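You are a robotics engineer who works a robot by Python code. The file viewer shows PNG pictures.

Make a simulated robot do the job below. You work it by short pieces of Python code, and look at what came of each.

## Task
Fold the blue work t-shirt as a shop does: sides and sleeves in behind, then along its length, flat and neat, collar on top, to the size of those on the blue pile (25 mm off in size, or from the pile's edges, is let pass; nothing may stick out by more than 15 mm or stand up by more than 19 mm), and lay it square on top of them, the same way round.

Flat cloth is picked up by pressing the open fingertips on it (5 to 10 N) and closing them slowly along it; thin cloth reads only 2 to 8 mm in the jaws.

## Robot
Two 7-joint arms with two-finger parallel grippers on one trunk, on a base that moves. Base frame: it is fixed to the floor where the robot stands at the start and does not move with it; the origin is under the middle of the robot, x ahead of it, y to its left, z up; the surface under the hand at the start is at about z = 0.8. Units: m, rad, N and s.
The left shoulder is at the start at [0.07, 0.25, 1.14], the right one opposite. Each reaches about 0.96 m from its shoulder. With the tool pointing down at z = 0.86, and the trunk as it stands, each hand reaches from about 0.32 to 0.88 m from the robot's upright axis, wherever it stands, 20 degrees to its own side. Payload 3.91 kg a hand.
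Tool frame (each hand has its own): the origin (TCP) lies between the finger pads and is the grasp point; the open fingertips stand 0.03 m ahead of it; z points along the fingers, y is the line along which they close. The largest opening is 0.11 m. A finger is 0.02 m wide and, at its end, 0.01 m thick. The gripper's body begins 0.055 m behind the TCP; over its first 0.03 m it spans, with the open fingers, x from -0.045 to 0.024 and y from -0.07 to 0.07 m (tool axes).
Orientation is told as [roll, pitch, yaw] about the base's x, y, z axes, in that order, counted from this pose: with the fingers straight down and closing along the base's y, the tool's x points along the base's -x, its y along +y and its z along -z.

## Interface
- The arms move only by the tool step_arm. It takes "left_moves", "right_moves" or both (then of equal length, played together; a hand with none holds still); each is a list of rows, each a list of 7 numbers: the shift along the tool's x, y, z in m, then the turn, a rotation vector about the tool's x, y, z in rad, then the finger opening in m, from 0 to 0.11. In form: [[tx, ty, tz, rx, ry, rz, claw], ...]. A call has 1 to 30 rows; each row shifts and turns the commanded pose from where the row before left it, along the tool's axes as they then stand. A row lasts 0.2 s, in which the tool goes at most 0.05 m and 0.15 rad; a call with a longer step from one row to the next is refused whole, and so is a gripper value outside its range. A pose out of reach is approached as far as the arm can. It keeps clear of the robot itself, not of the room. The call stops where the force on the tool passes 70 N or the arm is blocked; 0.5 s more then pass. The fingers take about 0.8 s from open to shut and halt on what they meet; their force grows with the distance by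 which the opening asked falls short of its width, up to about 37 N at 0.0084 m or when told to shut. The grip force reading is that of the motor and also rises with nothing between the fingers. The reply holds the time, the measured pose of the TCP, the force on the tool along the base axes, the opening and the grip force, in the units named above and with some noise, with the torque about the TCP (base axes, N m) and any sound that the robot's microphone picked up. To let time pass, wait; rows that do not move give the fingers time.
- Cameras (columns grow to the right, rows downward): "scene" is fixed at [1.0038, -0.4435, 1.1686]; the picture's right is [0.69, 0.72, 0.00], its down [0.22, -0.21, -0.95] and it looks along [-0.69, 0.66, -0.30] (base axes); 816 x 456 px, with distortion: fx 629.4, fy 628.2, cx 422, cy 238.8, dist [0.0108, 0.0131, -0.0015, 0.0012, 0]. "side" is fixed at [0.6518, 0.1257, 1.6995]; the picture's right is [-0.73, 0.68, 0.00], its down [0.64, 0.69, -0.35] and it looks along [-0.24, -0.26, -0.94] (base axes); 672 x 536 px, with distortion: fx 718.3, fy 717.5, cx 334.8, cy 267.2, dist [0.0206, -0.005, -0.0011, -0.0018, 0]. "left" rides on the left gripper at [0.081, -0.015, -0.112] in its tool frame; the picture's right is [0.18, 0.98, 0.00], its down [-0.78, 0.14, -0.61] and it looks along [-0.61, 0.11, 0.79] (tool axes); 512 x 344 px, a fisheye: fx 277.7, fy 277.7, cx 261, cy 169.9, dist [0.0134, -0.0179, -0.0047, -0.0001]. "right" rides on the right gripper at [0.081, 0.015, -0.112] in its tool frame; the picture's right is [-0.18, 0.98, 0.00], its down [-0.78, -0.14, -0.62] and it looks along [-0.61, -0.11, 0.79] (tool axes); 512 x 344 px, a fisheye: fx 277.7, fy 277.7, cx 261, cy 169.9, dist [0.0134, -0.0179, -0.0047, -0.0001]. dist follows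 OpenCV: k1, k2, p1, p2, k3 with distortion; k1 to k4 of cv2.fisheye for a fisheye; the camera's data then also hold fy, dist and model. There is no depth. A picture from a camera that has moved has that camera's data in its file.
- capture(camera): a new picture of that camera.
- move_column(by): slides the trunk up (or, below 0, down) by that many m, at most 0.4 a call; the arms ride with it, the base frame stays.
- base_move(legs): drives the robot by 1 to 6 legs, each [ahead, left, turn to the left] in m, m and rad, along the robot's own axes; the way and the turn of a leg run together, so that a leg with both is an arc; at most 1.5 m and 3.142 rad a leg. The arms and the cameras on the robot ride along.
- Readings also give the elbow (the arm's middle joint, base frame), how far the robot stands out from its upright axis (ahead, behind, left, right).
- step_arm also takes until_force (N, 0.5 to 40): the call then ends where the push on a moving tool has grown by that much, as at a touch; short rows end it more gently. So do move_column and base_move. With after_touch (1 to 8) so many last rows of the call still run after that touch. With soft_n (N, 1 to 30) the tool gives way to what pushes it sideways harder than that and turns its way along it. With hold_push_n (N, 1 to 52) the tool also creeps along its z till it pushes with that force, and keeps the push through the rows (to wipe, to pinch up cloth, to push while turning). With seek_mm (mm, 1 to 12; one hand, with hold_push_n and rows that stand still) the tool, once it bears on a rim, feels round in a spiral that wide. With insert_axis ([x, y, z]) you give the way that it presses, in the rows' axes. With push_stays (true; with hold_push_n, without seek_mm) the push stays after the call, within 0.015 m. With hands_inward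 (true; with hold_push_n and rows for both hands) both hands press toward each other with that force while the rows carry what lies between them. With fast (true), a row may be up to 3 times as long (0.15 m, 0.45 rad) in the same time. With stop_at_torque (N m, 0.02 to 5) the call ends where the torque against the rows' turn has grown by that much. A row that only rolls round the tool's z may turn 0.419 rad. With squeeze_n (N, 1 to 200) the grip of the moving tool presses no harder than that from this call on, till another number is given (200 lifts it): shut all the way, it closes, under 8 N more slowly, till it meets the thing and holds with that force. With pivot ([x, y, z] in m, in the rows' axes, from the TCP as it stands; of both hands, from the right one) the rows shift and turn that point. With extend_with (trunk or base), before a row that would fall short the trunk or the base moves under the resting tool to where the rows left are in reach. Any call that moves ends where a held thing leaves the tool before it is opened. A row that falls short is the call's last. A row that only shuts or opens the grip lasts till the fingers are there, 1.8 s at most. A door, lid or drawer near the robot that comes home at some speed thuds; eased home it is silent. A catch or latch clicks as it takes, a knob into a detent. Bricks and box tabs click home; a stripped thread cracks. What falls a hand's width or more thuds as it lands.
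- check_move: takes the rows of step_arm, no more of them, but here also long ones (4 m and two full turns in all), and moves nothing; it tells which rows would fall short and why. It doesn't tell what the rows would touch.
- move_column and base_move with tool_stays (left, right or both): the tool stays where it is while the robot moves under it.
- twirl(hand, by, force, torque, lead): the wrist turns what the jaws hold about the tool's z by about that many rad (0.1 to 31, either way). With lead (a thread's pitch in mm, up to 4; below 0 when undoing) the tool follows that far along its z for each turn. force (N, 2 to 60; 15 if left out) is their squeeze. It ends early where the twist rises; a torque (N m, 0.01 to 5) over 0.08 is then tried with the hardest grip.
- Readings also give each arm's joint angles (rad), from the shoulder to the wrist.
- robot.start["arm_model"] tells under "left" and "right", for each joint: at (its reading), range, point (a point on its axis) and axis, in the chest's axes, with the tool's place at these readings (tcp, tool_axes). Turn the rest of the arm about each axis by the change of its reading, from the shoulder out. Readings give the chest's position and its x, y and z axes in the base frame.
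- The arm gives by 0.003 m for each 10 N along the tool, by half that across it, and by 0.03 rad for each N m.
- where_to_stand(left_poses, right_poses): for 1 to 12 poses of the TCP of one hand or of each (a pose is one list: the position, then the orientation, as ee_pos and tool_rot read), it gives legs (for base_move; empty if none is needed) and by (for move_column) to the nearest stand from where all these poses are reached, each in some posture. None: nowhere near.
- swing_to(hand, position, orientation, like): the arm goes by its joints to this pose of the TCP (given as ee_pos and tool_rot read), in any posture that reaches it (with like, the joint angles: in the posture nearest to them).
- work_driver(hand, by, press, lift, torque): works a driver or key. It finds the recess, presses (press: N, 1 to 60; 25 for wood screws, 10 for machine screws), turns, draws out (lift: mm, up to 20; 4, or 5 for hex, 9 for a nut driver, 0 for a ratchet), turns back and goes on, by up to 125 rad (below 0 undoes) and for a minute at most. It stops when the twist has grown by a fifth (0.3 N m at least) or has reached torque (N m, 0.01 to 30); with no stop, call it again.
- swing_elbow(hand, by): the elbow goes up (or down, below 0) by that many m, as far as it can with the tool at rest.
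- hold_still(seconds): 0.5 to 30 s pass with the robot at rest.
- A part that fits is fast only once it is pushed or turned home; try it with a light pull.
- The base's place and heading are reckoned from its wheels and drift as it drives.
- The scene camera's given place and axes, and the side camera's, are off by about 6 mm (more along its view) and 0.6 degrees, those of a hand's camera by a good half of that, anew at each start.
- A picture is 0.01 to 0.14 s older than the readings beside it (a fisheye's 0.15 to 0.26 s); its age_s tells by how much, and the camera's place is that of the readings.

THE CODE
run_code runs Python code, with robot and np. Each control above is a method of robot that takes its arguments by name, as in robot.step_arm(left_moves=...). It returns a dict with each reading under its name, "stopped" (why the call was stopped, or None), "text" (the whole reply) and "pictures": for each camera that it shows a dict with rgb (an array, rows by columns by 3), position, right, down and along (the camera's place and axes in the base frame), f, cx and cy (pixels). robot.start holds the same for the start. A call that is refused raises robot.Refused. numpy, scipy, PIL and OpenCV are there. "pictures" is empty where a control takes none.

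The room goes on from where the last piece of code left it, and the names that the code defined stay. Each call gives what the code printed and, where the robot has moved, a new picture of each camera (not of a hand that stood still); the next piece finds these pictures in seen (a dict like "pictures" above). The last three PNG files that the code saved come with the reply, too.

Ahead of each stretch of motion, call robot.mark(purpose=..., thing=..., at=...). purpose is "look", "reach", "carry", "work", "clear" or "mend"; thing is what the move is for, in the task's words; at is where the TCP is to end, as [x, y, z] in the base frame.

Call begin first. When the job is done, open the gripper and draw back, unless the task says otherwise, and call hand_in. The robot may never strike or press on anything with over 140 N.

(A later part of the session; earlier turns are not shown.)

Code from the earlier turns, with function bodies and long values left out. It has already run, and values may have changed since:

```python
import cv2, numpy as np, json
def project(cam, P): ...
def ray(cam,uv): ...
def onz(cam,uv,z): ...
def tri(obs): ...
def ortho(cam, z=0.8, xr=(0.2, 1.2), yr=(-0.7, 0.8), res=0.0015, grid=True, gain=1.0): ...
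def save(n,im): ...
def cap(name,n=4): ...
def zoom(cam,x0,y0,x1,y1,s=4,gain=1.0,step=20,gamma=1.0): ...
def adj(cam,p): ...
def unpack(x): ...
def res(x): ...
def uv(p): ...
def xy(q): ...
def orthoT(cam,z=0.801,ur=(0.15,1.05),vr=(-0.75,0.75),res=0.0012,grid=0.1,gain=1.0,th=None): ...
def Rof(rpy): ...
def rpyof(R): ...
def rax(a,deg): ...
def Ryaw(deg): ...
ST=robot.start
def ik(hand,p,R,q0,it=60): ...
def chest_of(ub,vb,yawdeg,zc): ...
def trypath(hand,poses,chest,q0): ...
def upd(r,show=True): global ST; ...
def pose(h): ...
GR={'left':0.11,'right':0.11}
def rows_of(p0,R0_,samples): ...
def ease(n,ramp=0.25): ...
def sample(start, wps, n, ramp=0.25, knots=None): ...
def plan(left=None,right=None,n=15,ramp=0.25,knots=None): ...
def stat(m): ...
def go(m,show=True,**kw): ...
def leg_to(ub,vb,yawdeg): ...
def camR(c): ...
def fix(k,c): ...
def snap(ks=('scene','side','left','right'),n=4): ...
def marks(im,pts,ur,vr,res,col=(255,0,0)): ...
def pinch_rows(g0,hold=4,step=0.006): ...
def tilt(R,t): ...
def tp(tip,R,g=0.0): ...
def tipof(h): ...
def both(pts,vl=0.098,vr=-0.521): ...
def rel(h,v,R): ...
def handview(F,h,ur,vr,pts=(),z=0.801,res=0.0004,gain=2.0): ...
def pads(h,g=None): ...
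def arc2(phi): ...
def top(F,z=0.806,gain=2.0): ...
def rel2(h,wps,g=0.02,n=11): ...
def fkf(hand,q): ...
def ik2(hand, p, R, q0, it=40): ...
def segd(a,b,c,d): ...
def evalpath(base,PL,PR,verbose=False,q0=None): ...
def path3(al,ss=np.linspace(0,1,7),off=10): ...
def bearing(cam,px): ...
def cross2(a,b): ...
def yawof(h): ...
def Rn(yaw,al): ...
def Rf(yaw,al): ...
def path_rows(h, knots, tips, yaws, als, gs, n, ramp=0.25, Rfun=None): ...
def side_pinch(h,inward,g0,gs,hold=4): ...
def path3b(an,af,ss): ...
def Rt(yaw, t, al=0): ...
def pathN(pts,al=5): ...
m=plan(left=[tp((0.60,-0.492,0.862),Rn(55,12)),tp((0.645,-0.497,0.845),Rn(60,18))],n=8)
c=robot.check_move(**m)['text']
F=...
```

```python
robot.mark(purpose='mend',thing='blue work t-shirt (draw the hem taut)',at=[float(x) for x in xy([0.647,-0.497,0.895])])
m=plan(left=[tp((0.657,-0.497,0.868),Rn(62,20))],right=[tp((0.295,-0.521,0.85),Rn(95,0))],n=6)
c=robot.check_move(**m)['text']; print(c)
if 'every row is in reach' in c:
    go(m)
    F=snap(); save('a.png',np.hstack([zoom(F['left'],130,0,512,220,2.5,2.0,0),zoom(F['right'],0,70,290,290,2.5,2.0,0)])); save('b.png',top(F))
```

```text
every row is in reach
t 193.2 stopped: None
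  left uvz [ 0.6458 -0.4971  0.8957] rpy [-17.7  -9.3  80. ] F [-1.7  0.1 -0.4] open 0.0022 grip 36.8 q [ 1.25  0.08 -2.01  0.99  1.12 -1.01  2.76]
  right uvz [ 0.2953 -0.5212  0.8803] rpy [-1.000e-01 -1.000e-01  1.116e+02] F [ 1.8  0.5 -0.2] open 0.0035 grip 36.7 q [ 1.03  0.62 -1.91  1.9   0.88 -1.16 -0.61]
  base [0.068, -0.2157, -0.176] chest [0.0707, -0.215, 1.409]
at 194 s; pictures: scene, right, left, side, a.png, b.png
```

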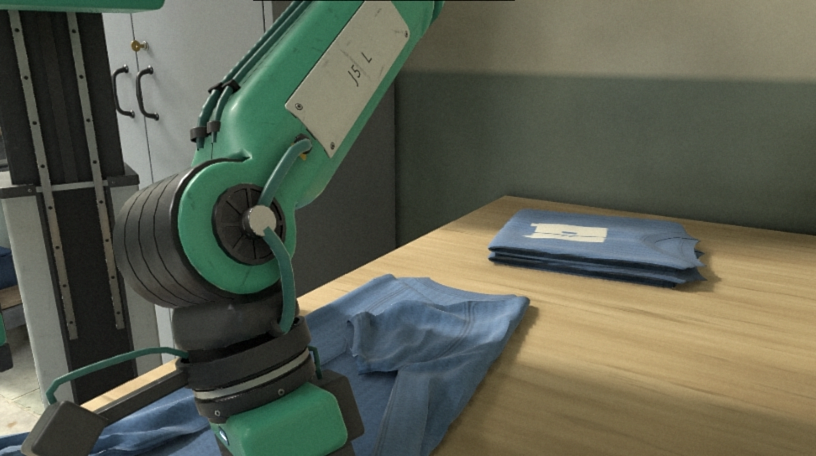

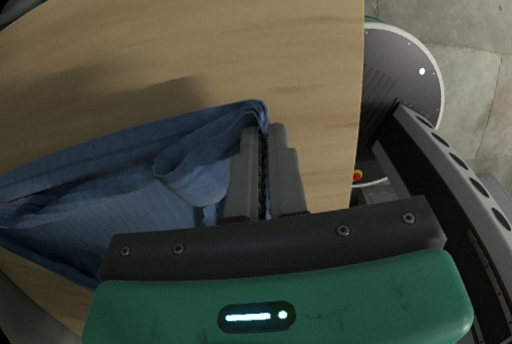

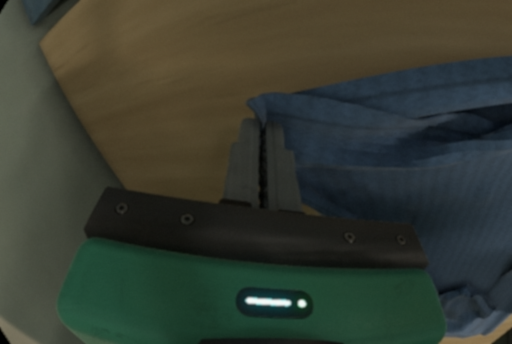

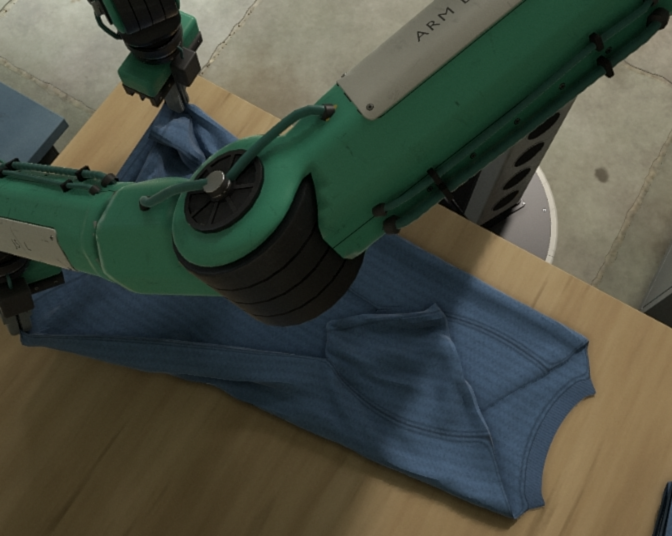

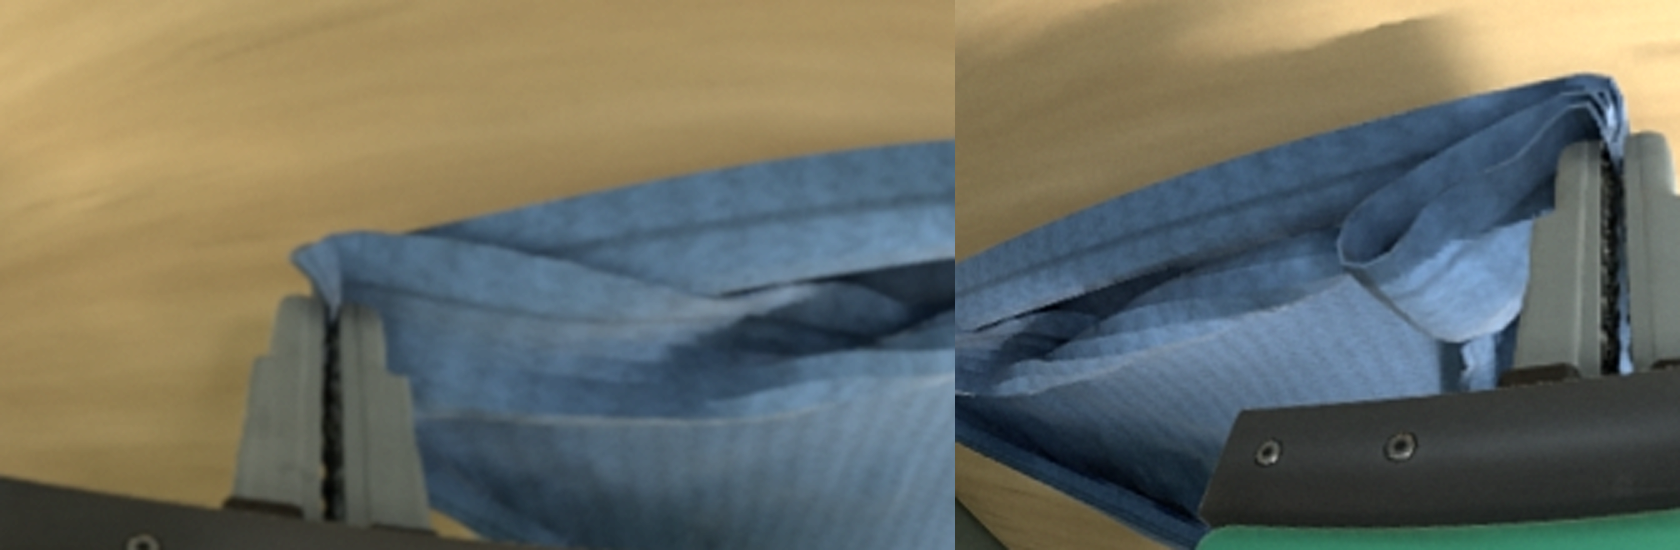

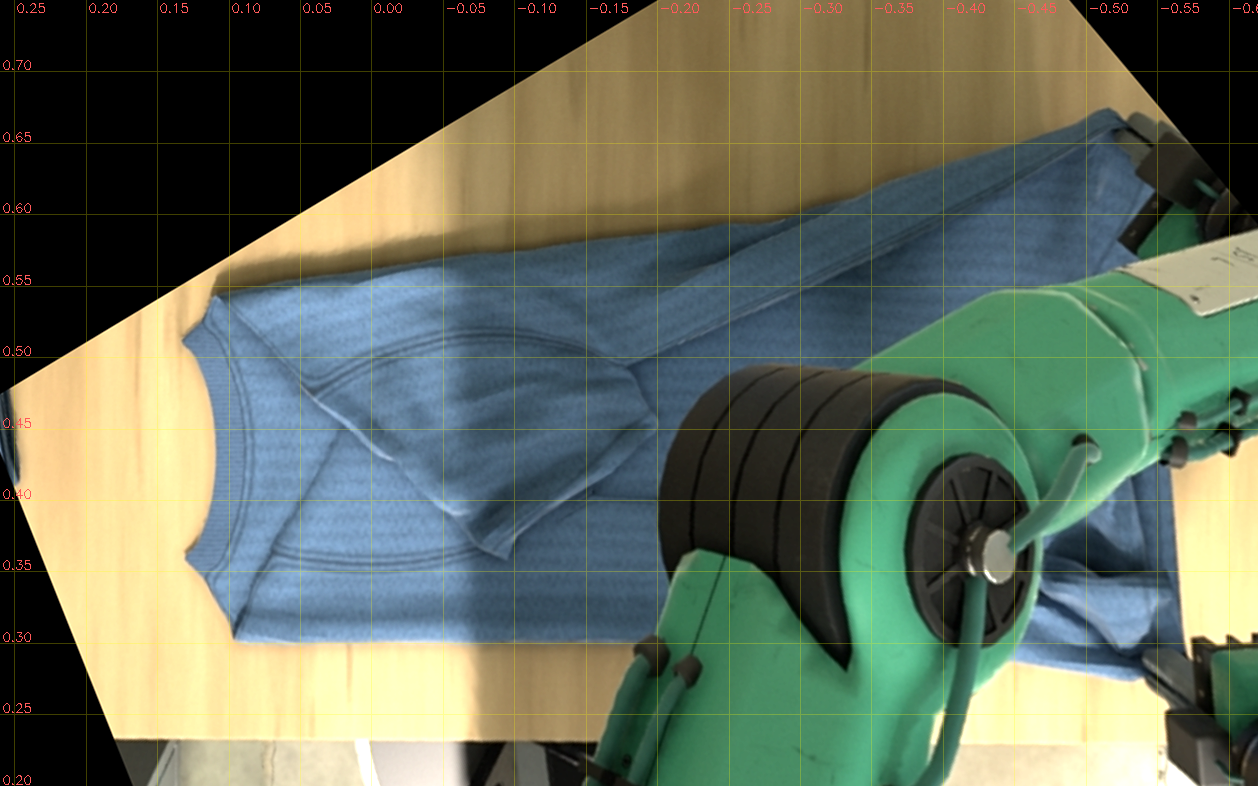

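```python
q0={h:np.array(ST[h+'_joint angles']) for h in GR}
PL=[tp((0.635,-0.51,0.868),Rn(65,20)),tp((0.59,-0.525,0.875),Rn(70,24)),tp((0.53,-0.537,0.86),Rn(74,30)),tp((0.478,-0.54,0.813),Rn(78,35))]
PR=[(np.array([0.20,-0.60,0.96]),Ryaw(95),0.03)]*4
print(evalpath((0.003,-0.222,-27,1.41),PL,PR,True,q0))
```

```text
l [ 0.625 -0.51   0.896] e 0.000 [ 1.23  0.05 -2.    0.96  1.12 -1.02  2.83] elb [ 0.51 -0.2   1.27]
r [ 0.2  -0.6   0.96] e 0.000 [ 1.15  0.99 -1.95  2.21  0.9  -1.16 -0.72] elb [-0.01 -0.86  1.31]
l [ 0.578 -0.525  0.902] e 0.000 [ 1.24  0.01 -2.04  1.08  1.01 -1.09  3.11] elb [ 0.5  -0.21  1.27]
r [ 0.2  -0.6   0.96] e 0.000 [ 1.15  0.99 -1.95  2.21  0.9  -1.16 -0.72] elb [-0.01 -0.86  1.31]
l [ 0.515 -0.537  0.886] e 0.000 [ 1.2  -0.07 -2.1   1.15  0.86 -1.19  3.39] elb [ 0.48 -0.24  1.26]
r [ 0.2  -0.6   0.96] e 0.000 [ 1.15  0.99 -1.95  2.21  0.9  -1.16 -0.72] elb [-0.01 -0.86  1.31]
l [ 0.461 -0.54   0.838] e 0.000 [ 1.09 -0.17 -2.17  1.07  0.73 -1.24  3.6 ] elb [ 0.44 -0.26  1.22]
r [ 0.2  -0.6   0.96] e 0.000 [ 1.15  0.99 -1.95  2.21  0.9  -1.16 -0.72] elb [-0.01 -0.86  1.31]
(np.float64(0.00038390259384786524), np.float64(0.16350414145534825), np.float64(0.1991615923896493), {'left': array([2.83, 2.83, 3.6 ]), 'right': array([-0.72, -0.72, -0.72])})
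at 194 s; pictures: none, as the robot has not moved
```

```python
for yaw in (50,60,70):
  for al in (10,20,30):
    for t in (0,-15):
        PL=[tp((0.635,-0.51,0.868),Rt(62,t/3,20)),tp((0.56,-0.53,0.87),Rt((62+yaw)/2,t/2,(20+al)/2)),tp((0.478,-0.54,0.813),Rt(yaw,t,al))]
        e=evalpath((0.003,-0.222,-27,1.41),PL,PR[:3],False,q0); print(yaw,al,t,'%.4f %.3f'%e[:2],e[3]['left'])
```

```text
50 10 0 0.0002 0.247 [2.77 2.71 2.77]
50 10 -15 0.0002 0.267 [2.84 2.84 2.93]
50 20 0 0.0002 0.212 [2.77 2.77 2.92]
50 20 -15 0.0002 0.232 [2.84 2.84 3.18]
50 30 0 0.0000 0.178 [2.77 2.77 3.08]
50 30 -15 0.0000 0.201 [2.84 2.84 3.36]
60 10 0 0.0001 0.247 [2.77 2.77 2.88]
60 10 -15 0.0002 0.267 [2.84 2.84 3.09]
60 20 0 0.0002 0.212 [2.77 2.77 3.08]
60 20 -15 0.0002 0.232 [2.84 2.84 3.34]
60 30 0 0.0000 0.178 [2.77 2.77 3.24]
60 30 -15 0.0000 0.201 [2.84 2.84 3.51]
70 10 0 0.0001 0.247 [2.77 2.77 3.05]
70 10 -15 0.0002 0.267 [2.84 2.84 3.25]
70 20 0 0.0002 0.212 [2.77 2.77 3.25]
70 20 -15 0.0001 0.232 [2.84 2.84 3.49]
70 30 0 0.0000 0.178 [2.77 2.77 3.4 ]
70 30 -15 0.0000 0.201 [2.84 2.84 3.65]
at 194 s; pictures: none, as the robot has not moved
```

```python
robot.mark(purpose='mend',thing='blue work t-shirt (set the near hem corner down)',at=[float(x) for x in xy([0.305,-0.532,0.84])])
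m=plan(left=[tp((0.64,-0.508,0.868),Rt(61,2,20))],right=[tp((0.306,-0.532,0.809),Rn(92,3))],n=5)
go(m)
p,R=pose('right')
mr=rel2('right',[(p+np.array([-0.006,0,0.045]),R,0.025),(np.array([0.24,-0.56,0.97]),Ryaw(80),0.035)],0.022,9)
p,R=pose('left')
ml=[[0,0,0,0,0,0,0]]*5+rows_of(p,R,sample((p,R,0),[tp((0.595,-0.523,0.874),Rt(60,5,21)),tp((0.535,-0.536,0.858),Rt(58,8,23)),tp((0.479,-0.541,0.814),Rt(55,10,25))],13))
mr=mr+[[0,0,0,0,0,0,0.035]]*(len(ml)-len(mr))
m={'left_moves':ml,'right_moves':mr}
stat(m); c=robot.check_move(**m)['text']; print(c)
if 'every row is in reach' in c:
    robot.mark(purpose='mend',thing='blue work t-shirt (fold the far side back in)',at=[float(x) for x in xy([0.466,-0.546,0.84])])
    go(m)
    F=snap(); save('a.png',orthoT(F['right'],z=0.806,ur=(0.24,0.66),vr=(-0.62,-0.2),res=0.0005,grid=0.02,gain=2.2)); save('b.png',top(F))
```

```text
t 195.1 stopped: None
  left uvz [ 0.6308 -0.5089  0.8963] rpy [-16.9 -11.4  78.7] F [-0.4  0.3 -0.2] open 0.0022 grip 36.9 q [ 1.24  0.04 -2.01  0.97  1.12 -1.05  2.75]
  right uvz [ 0.3039 -0.5319  0.8382] rpy [-2.400e+00  1.000e-01  1.085e+02] F [0.2 0.8 1.2] open 0.0035 grip 37.1 q [ 0.97  0.61 -1.91  1.79  0.81 -1.07 -0.59]
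  base [0.068, -0.2157, -0.176] chest [0.0705, -0.2149, 1.409]
left_moves 18 max step 0.020 m 0.025 rad
right_moves 18 max step 0.024 m 0.062 rad
every row is in reach
t 199.4 stopped: None
  left uvz [ 0.4666 -0.5461  0.8408] rpy [-15.1 -22.4  72.6] F [-0.1  0.2  0.2] open 0.0022 grip 36.2 q [ 1.   -0.17 -1.91  0.95  0.8  -1.36  2.84]
  right uvz [ 0.2394 -0.56    0.9698] rpy [-0.6 -0.1 96.4] F [-0.2  0.2 -0.1] open 0.0335 grip 0.0 q [ 1.1   0.87 -1.84  2.21  0.91 -1.28 -0.38]
  base [0.068, -0.2157, -0.176] chest [0.0696, -0.2158, 1.4086]
at 199 s; pictures: scene, right, left, side, a.png, b.png
```

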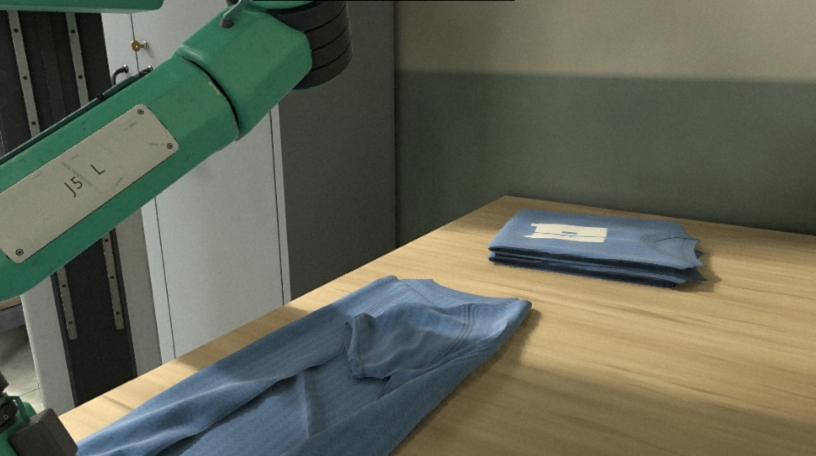

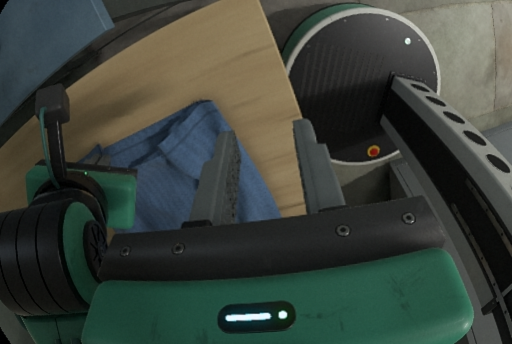

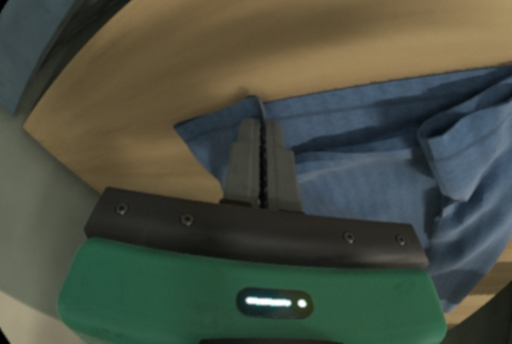

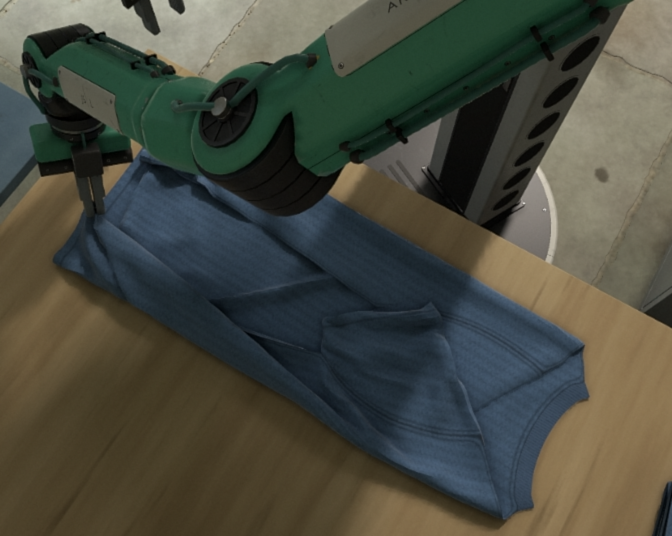

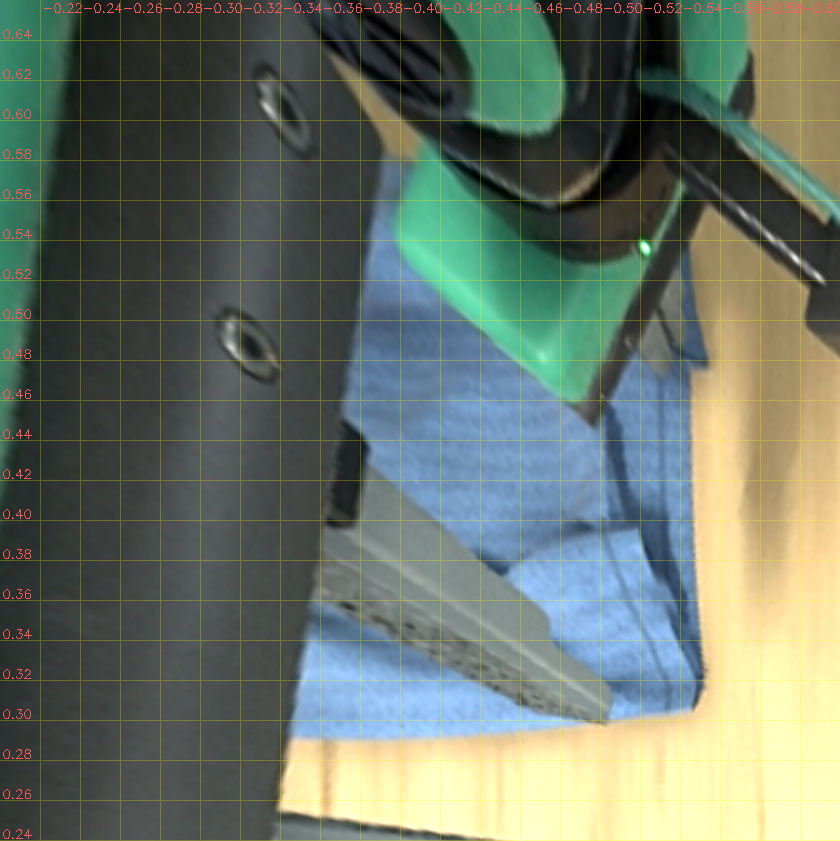

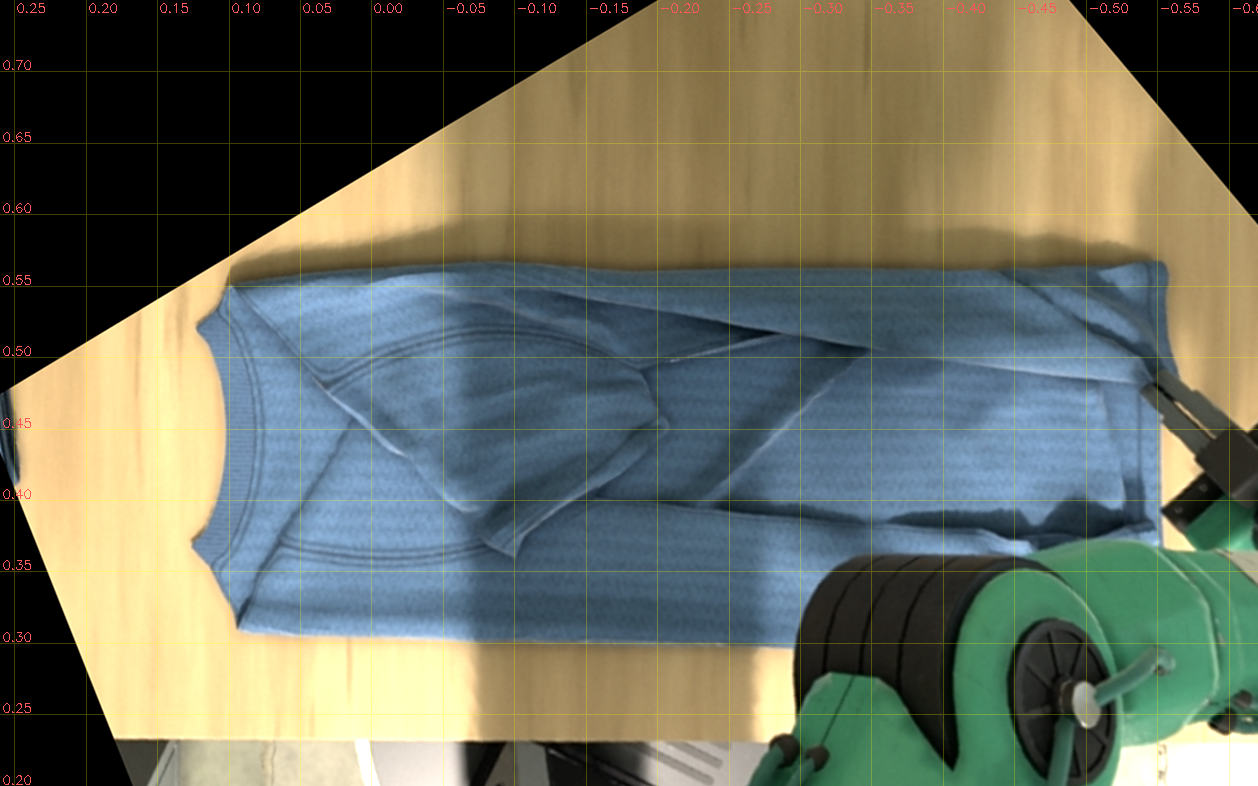

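```python
robot.mark(purpose='mend',thing='blue work t-shirt (let go of the seam, go over the far sleeve)',at=[float(x) for x in xy([0.39,-0.09,0.93])])
p,R=pose('left')
m={'left_moves':rel2('left',[(p+np.array([-0.022,-0.004,0.035]),R,0.022),(np.array([0.44,-0.40,0.94]),Rt(25,4,10),0.03),(np.array([0.39,-0.09,0.93]),Ryaw(-45),0.04)],0.02,19)}
stat(m); c=robot.check_move(**m)['text']; print(c)
if 'every row is in reach' in c:
    go(m)
    F=snap(); save('a.png',top(F)); save('b.png',handview(F,'left',(0.26,0.62),(-0.36,0.06),pads('left'),res=0.0004,z=0.812)); save('c.png',zoom(F['scene'],100,260,560,456,3,1.5,20))
```

```text
left_moves 21 max step 0.048 m 0.174 rad
every row is in reach
Traceback (most recent call last):
  File "code84", line 6, in <module>
    go(m)
    ~~^^^
  File "code8", line 46, in go
    r=robot.step_arm(**m,**kw)
Refused: row 8 steps farther than a row can; nothing moved
at 199 s; pictures: scene, side
```

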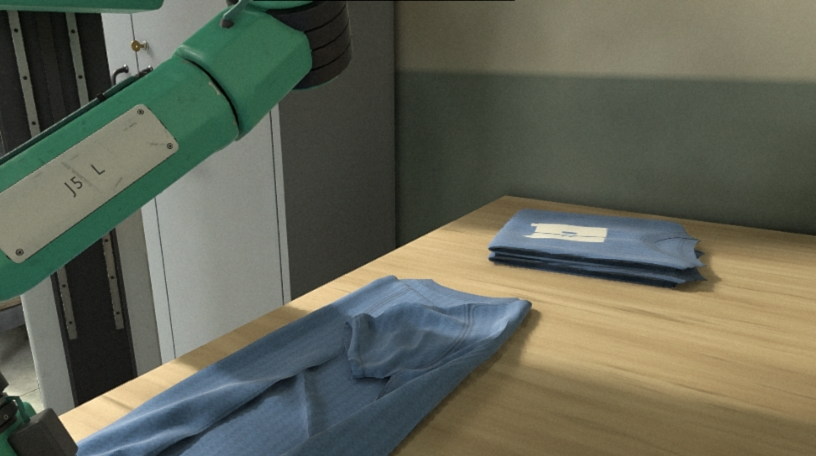

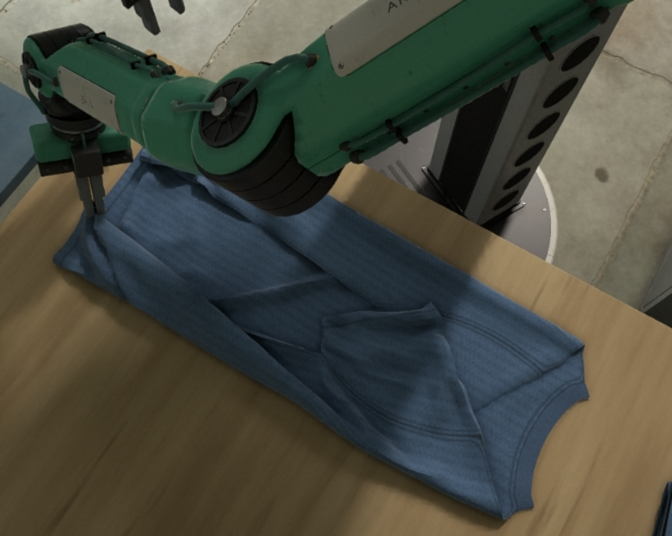

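```python
def ok(m):
    stat(m); c=robot.check_move(**m)['text']; print(c)
    lim=all(np.linalg.norm(np.array(v)[:,:3],axis=1).max()<=0.0499 and np.linalg.norm(np.array(v)[:,3:6],axis=1).max()<=0.1499 for v in m.values())
    return 'every row is in reach' in c and lim
m={'left_moves':rel2('left',[(p+np.array([-0.022,-0.004,0.035]),R,0.022),(np.array([0.44,-0.40,0.94]),Rt(25,4,10),0.03),(np.array([0.39,-0.09,0.93]),Ryaw(-45),0.04)],0.02,23)}
if ok(m):
    go(m)
    F=snap(); save('a.png',top(F)); save('b.png',handview(F,'left',(0.26,0.62),(-0.36,0.06),pads('left'),res=0.0004,z=0.812)); save('c.png',zoom(F['scene'],100,260,560,456,3,1.5,20))
```

```text
left_moves 25 max step 0.041 m 0.148 rad
every row is in reach
t 205.7 stopped: None
  left uvz [ 0.3902 -0.0904  0.9307] rpy [  0.    0.1 -28.5] F [-0.1 -0.1 -0.4] open 0.0403 grip 0.0 q [ 1.12  1.12 -2.12  2.27  0.7  -1.06  1.14]
  right uvz [ 0.2393 -0.5588  0.9697] rpy [-0.5  0.  96.4] F [ 0.1 -0.1  0.1] open 0.0335 grip 0.0 q [ 1.09  0.87 -1.84  2.2   0.91 -1.27 -0.38]
  base [0.068, -0.2157, -0.176] chest [0.0691, -0.2131, 1.409]
at 206 s; pictures: scene, left, side, a.png, b.png, c.png
```

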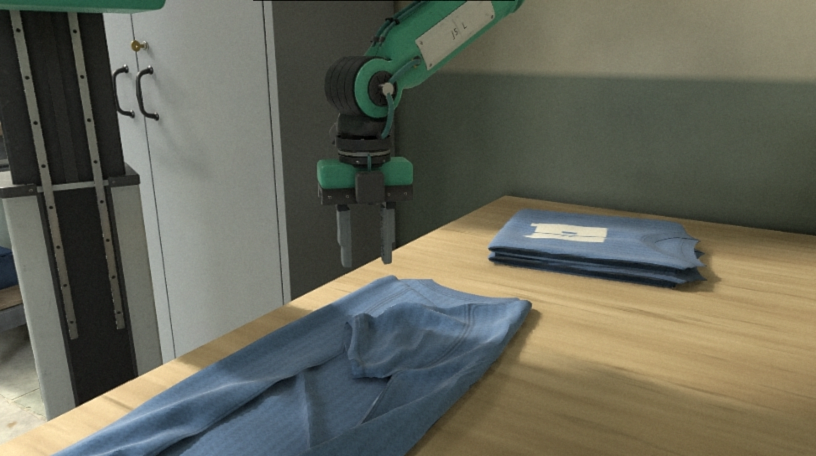

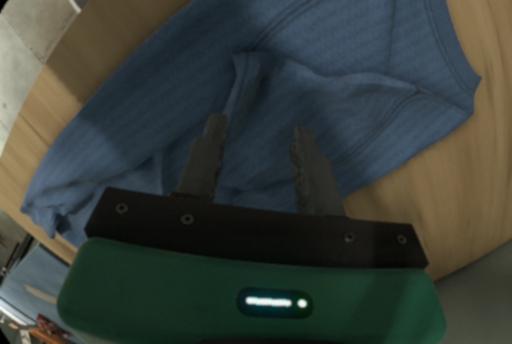

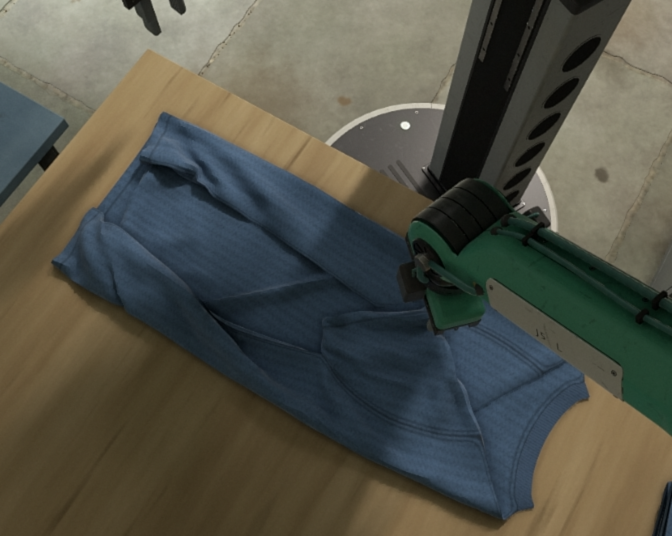

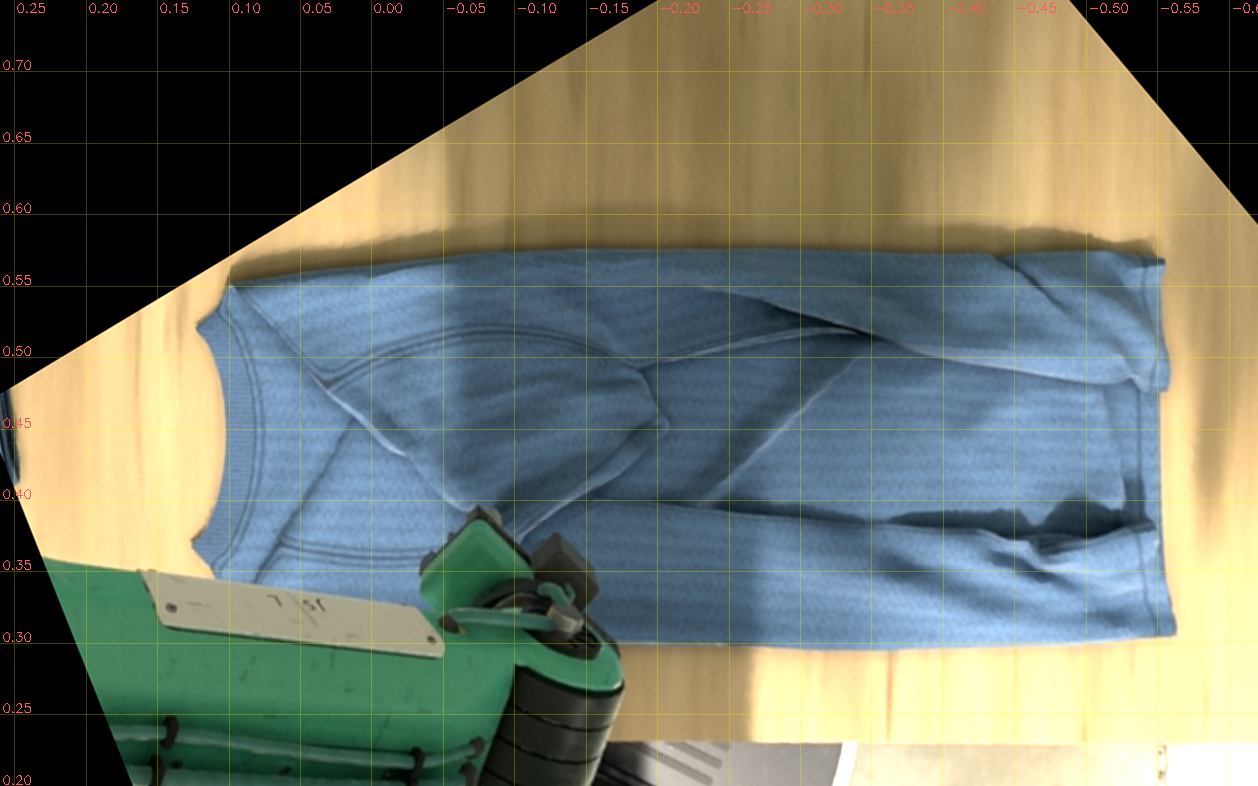

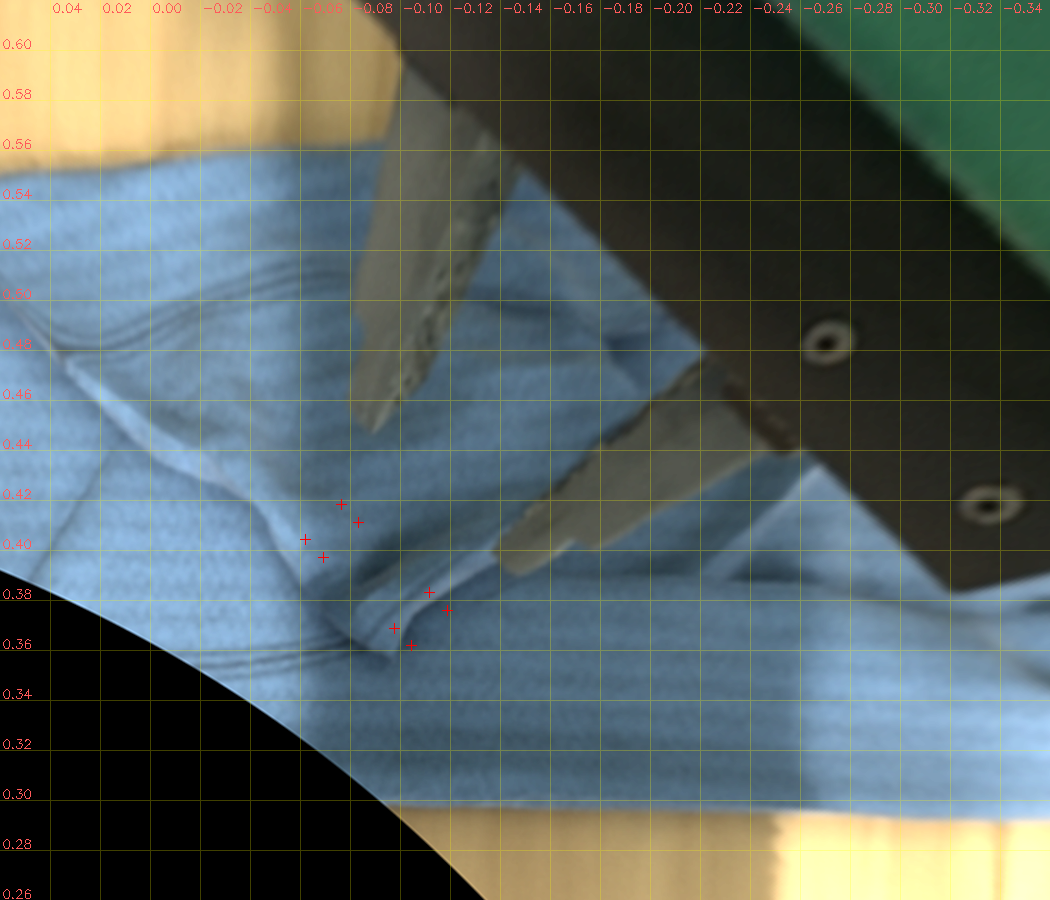

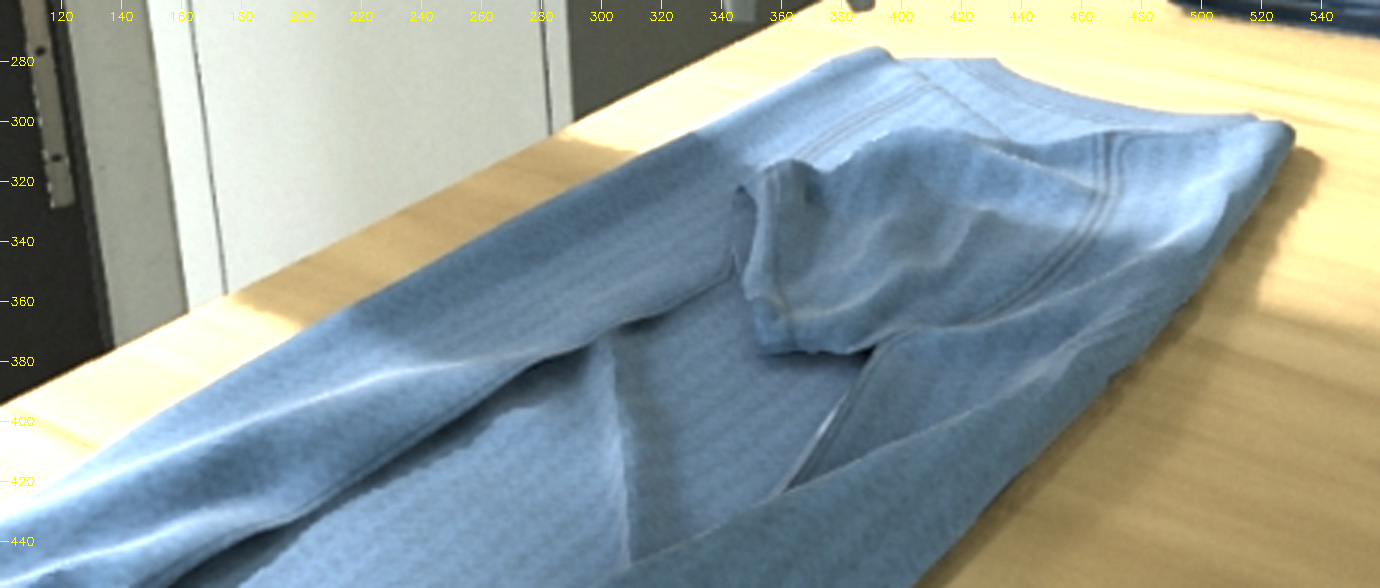

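```python
P=tri([(F['scene'],(361,313)),(F['left'],(252,53))]); print(P)
robot.mark(purpose='mend',thing='blue work t-shirt (far sleeve cuff)',at=[float(x) for x in xy([0.381,-0.108,0.841])])
m=plan(left=[tp((0.381,-0.108,0.84),Ryaw(-48),0.045),tp((0.381,-0.108,0.8105),Ryaw(-48),0.045)],n=7)
m['left_moves']+=[[0,0,0,0,0,0,g] for g in (0.036,0.027,0.018,0.009,0,0)]
if ok(m):
    go(m)
    F=snap(['left','scene']); save('a.png',zoom(F['left'],130,20,400,220,3,2.2,0))
```

```text
(array([0.37517032, 0.02956998, 0.81833467]), [0.004687868801543377, 0.004687868801543497])
left_moves 13 max step 0.018 m 0.019 rad
every row is in reach
t 213.9 stopped: None
  left uvz [ 0.381  -0.108   0.8408] rpy [ -0.1   0.  -31.6] F [ 0.2  0.4 -0.1] open 0.0025 grip 17.7 q [ 0.97  0.94 -2.13  2.05  0.59 -0.95  1.18]
  right uvz [ 0.2392 -0.559   0.9697] rpy [-0.5  0.  96.4] F [-0.1 -0.1  0.2] open 0.0335 grip 0.1 q [ 1.09  0.87 -1.84  2.2   0.91 -1.27 -0.38]
  base [0.068, -0.2157, -0.176] chest [0.0692, -0.2133, 1.4091]
at 214 s; pictures: scene, left, side, a.png
```

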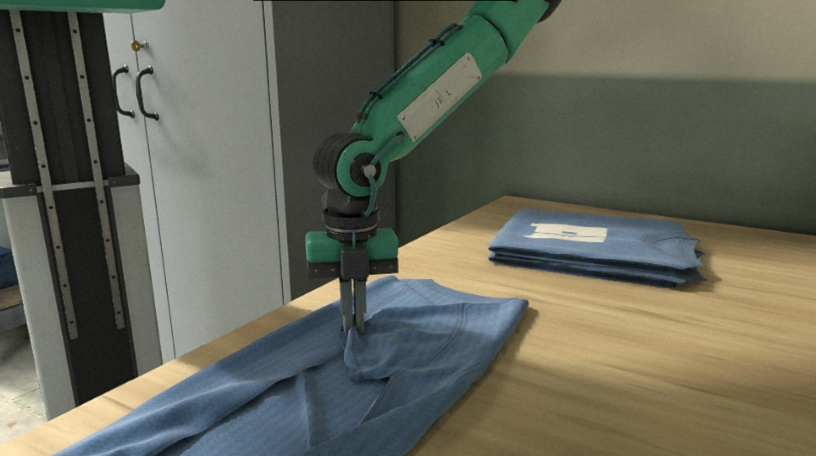

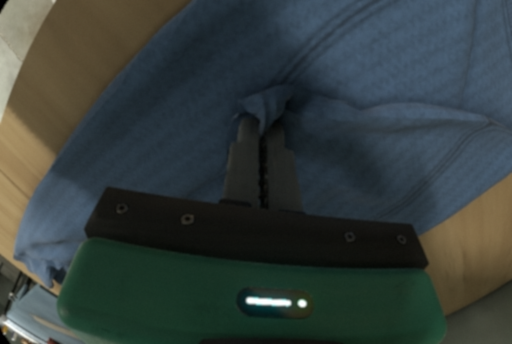

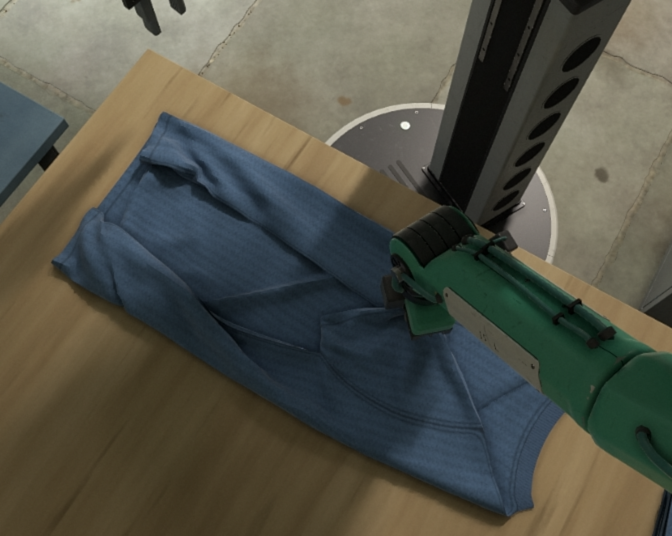

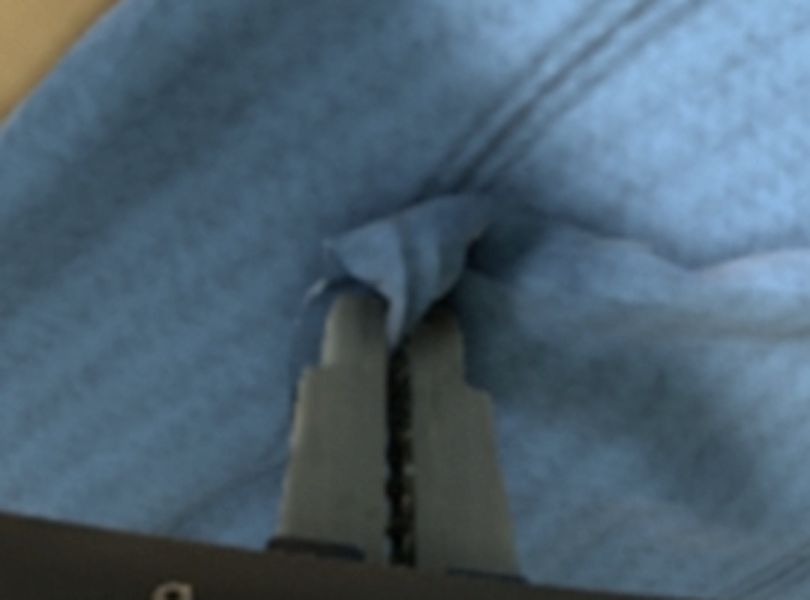

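```python
robot.mark(purpose='mend',thing='blue work t-shirt (draw the far sleeve back)',at=[float(x) for x in xy([0.335,-0.092,0.845])])
m=plan(left=[tp((0.364,-0.094,0.82),Rt(-48,8,8)),tp((0.345,-0.082,0.817),Rt(-48,20,20))],n=8)
if ok(m):
    go(m)
    F=snap(); save('a.png',top(F)); save('c.png',zoom(F['scene'],100,260,560,456,3,1.5,20))
```

```text
left_moves 8 max step 0.010 m 0.083 rad
every row is in reach
t 216.5 stopped: None
  left uvz [ 0.335  -0.0916  0.8427] rpy [ 28.    2.1 -34.5] F [-0.2 -0.2 -0.4] open 0.0025 grip 17.5 q [ 0.84  0.7  -2.19  2.08  0.38 -1.61  1.46]
  right uvz [ 0.2391 -0.5592  0.9697] rpy [-0.5 -0.1 96.4] F [ 0.2 -0.1  0.3] open 0.0335 grip 0.1 q [ 1.09  0.87 -1.84  2.21  0.91 -1.28 -0.38]
  base [0.068, -0.2157, -0.176] chest [0.0691, -0.2138, 1.4083]
at 217 s; pictures: scene, left, side, a.png, c.png
```

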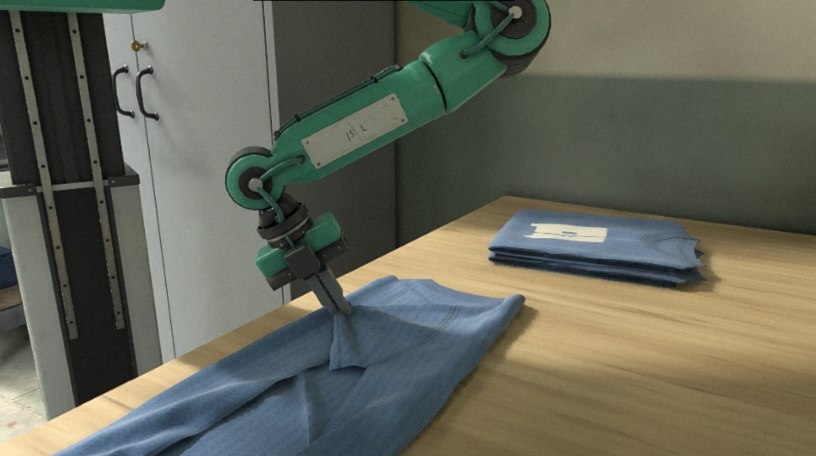

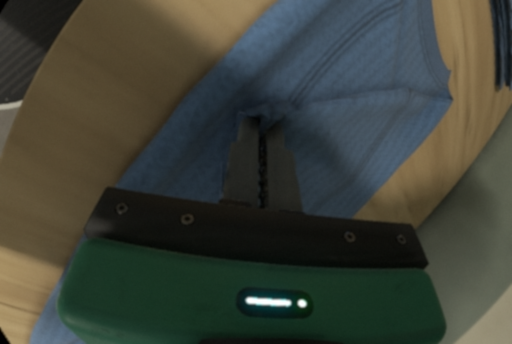

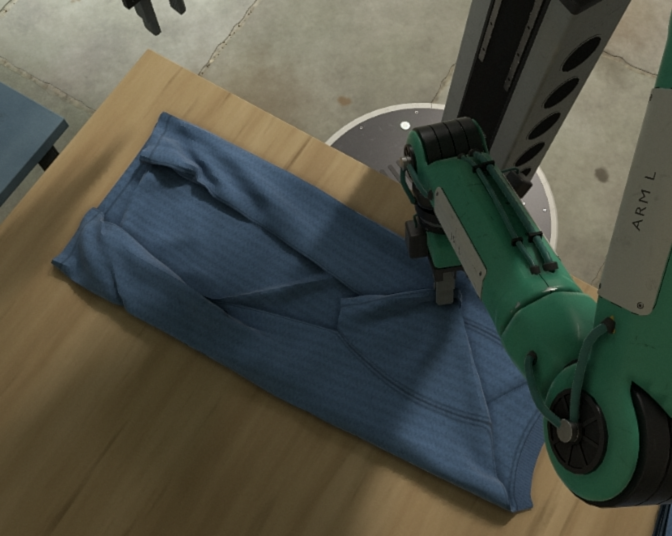

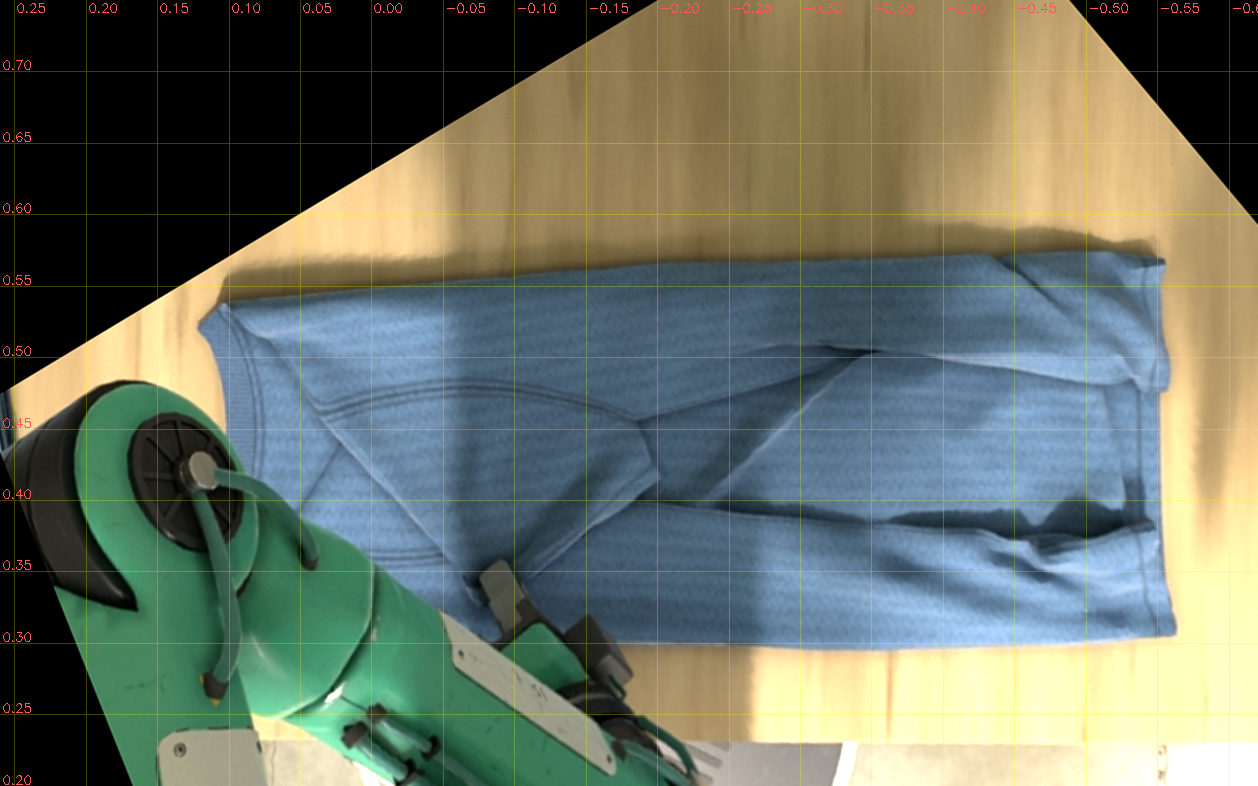

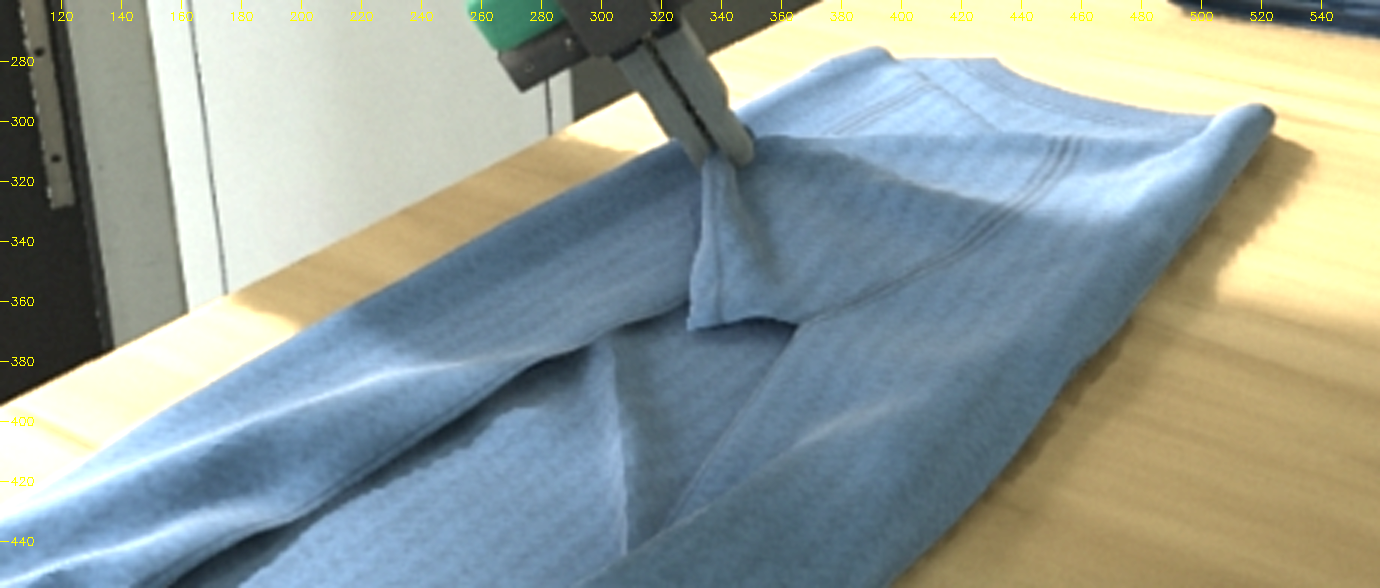

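```python
robot.mark(purpose='mend',thing='blue work t-shirt (far shoulder crease)',at=[float(x) for x in xy([0.508,0.01,0.85])])
p,R=pose('left'); p1=p+np.array([0.004,0.004,-0.004])
rows=rows_of(p,R,[(p1,R,0.0),(p1,R,0.02),(p1,R,0.02)]+sample((p1,R,0.02),[(p1+np.array([-0.012,-0.012,0.03]),R,0.024),tp((0.42,-0.04,0.875),Rt(-22,8,8),0.05),tp((0.505,0.008,0.835),Ryaw(5),0.08),tp((0.508,0.01,0.822),Ryaw(5),0.08)],14))
m={'left_moves':rows}
if ok(m):
    go(m)
    F=snap(); save('a.png',top(F)); save('b.png',handview(F,'left',(0.30,0.62),(-0.16,0.16),pads('left'),res=0.0004,z=0.808)); save('c.png',zoom(F['scene'],100,260,560,456,3,1.5,20))
```

```text
left_moves 17 max step 0.029 m 0.156 rad
every row is in reach
at 217 s; pictures: scene, side
```

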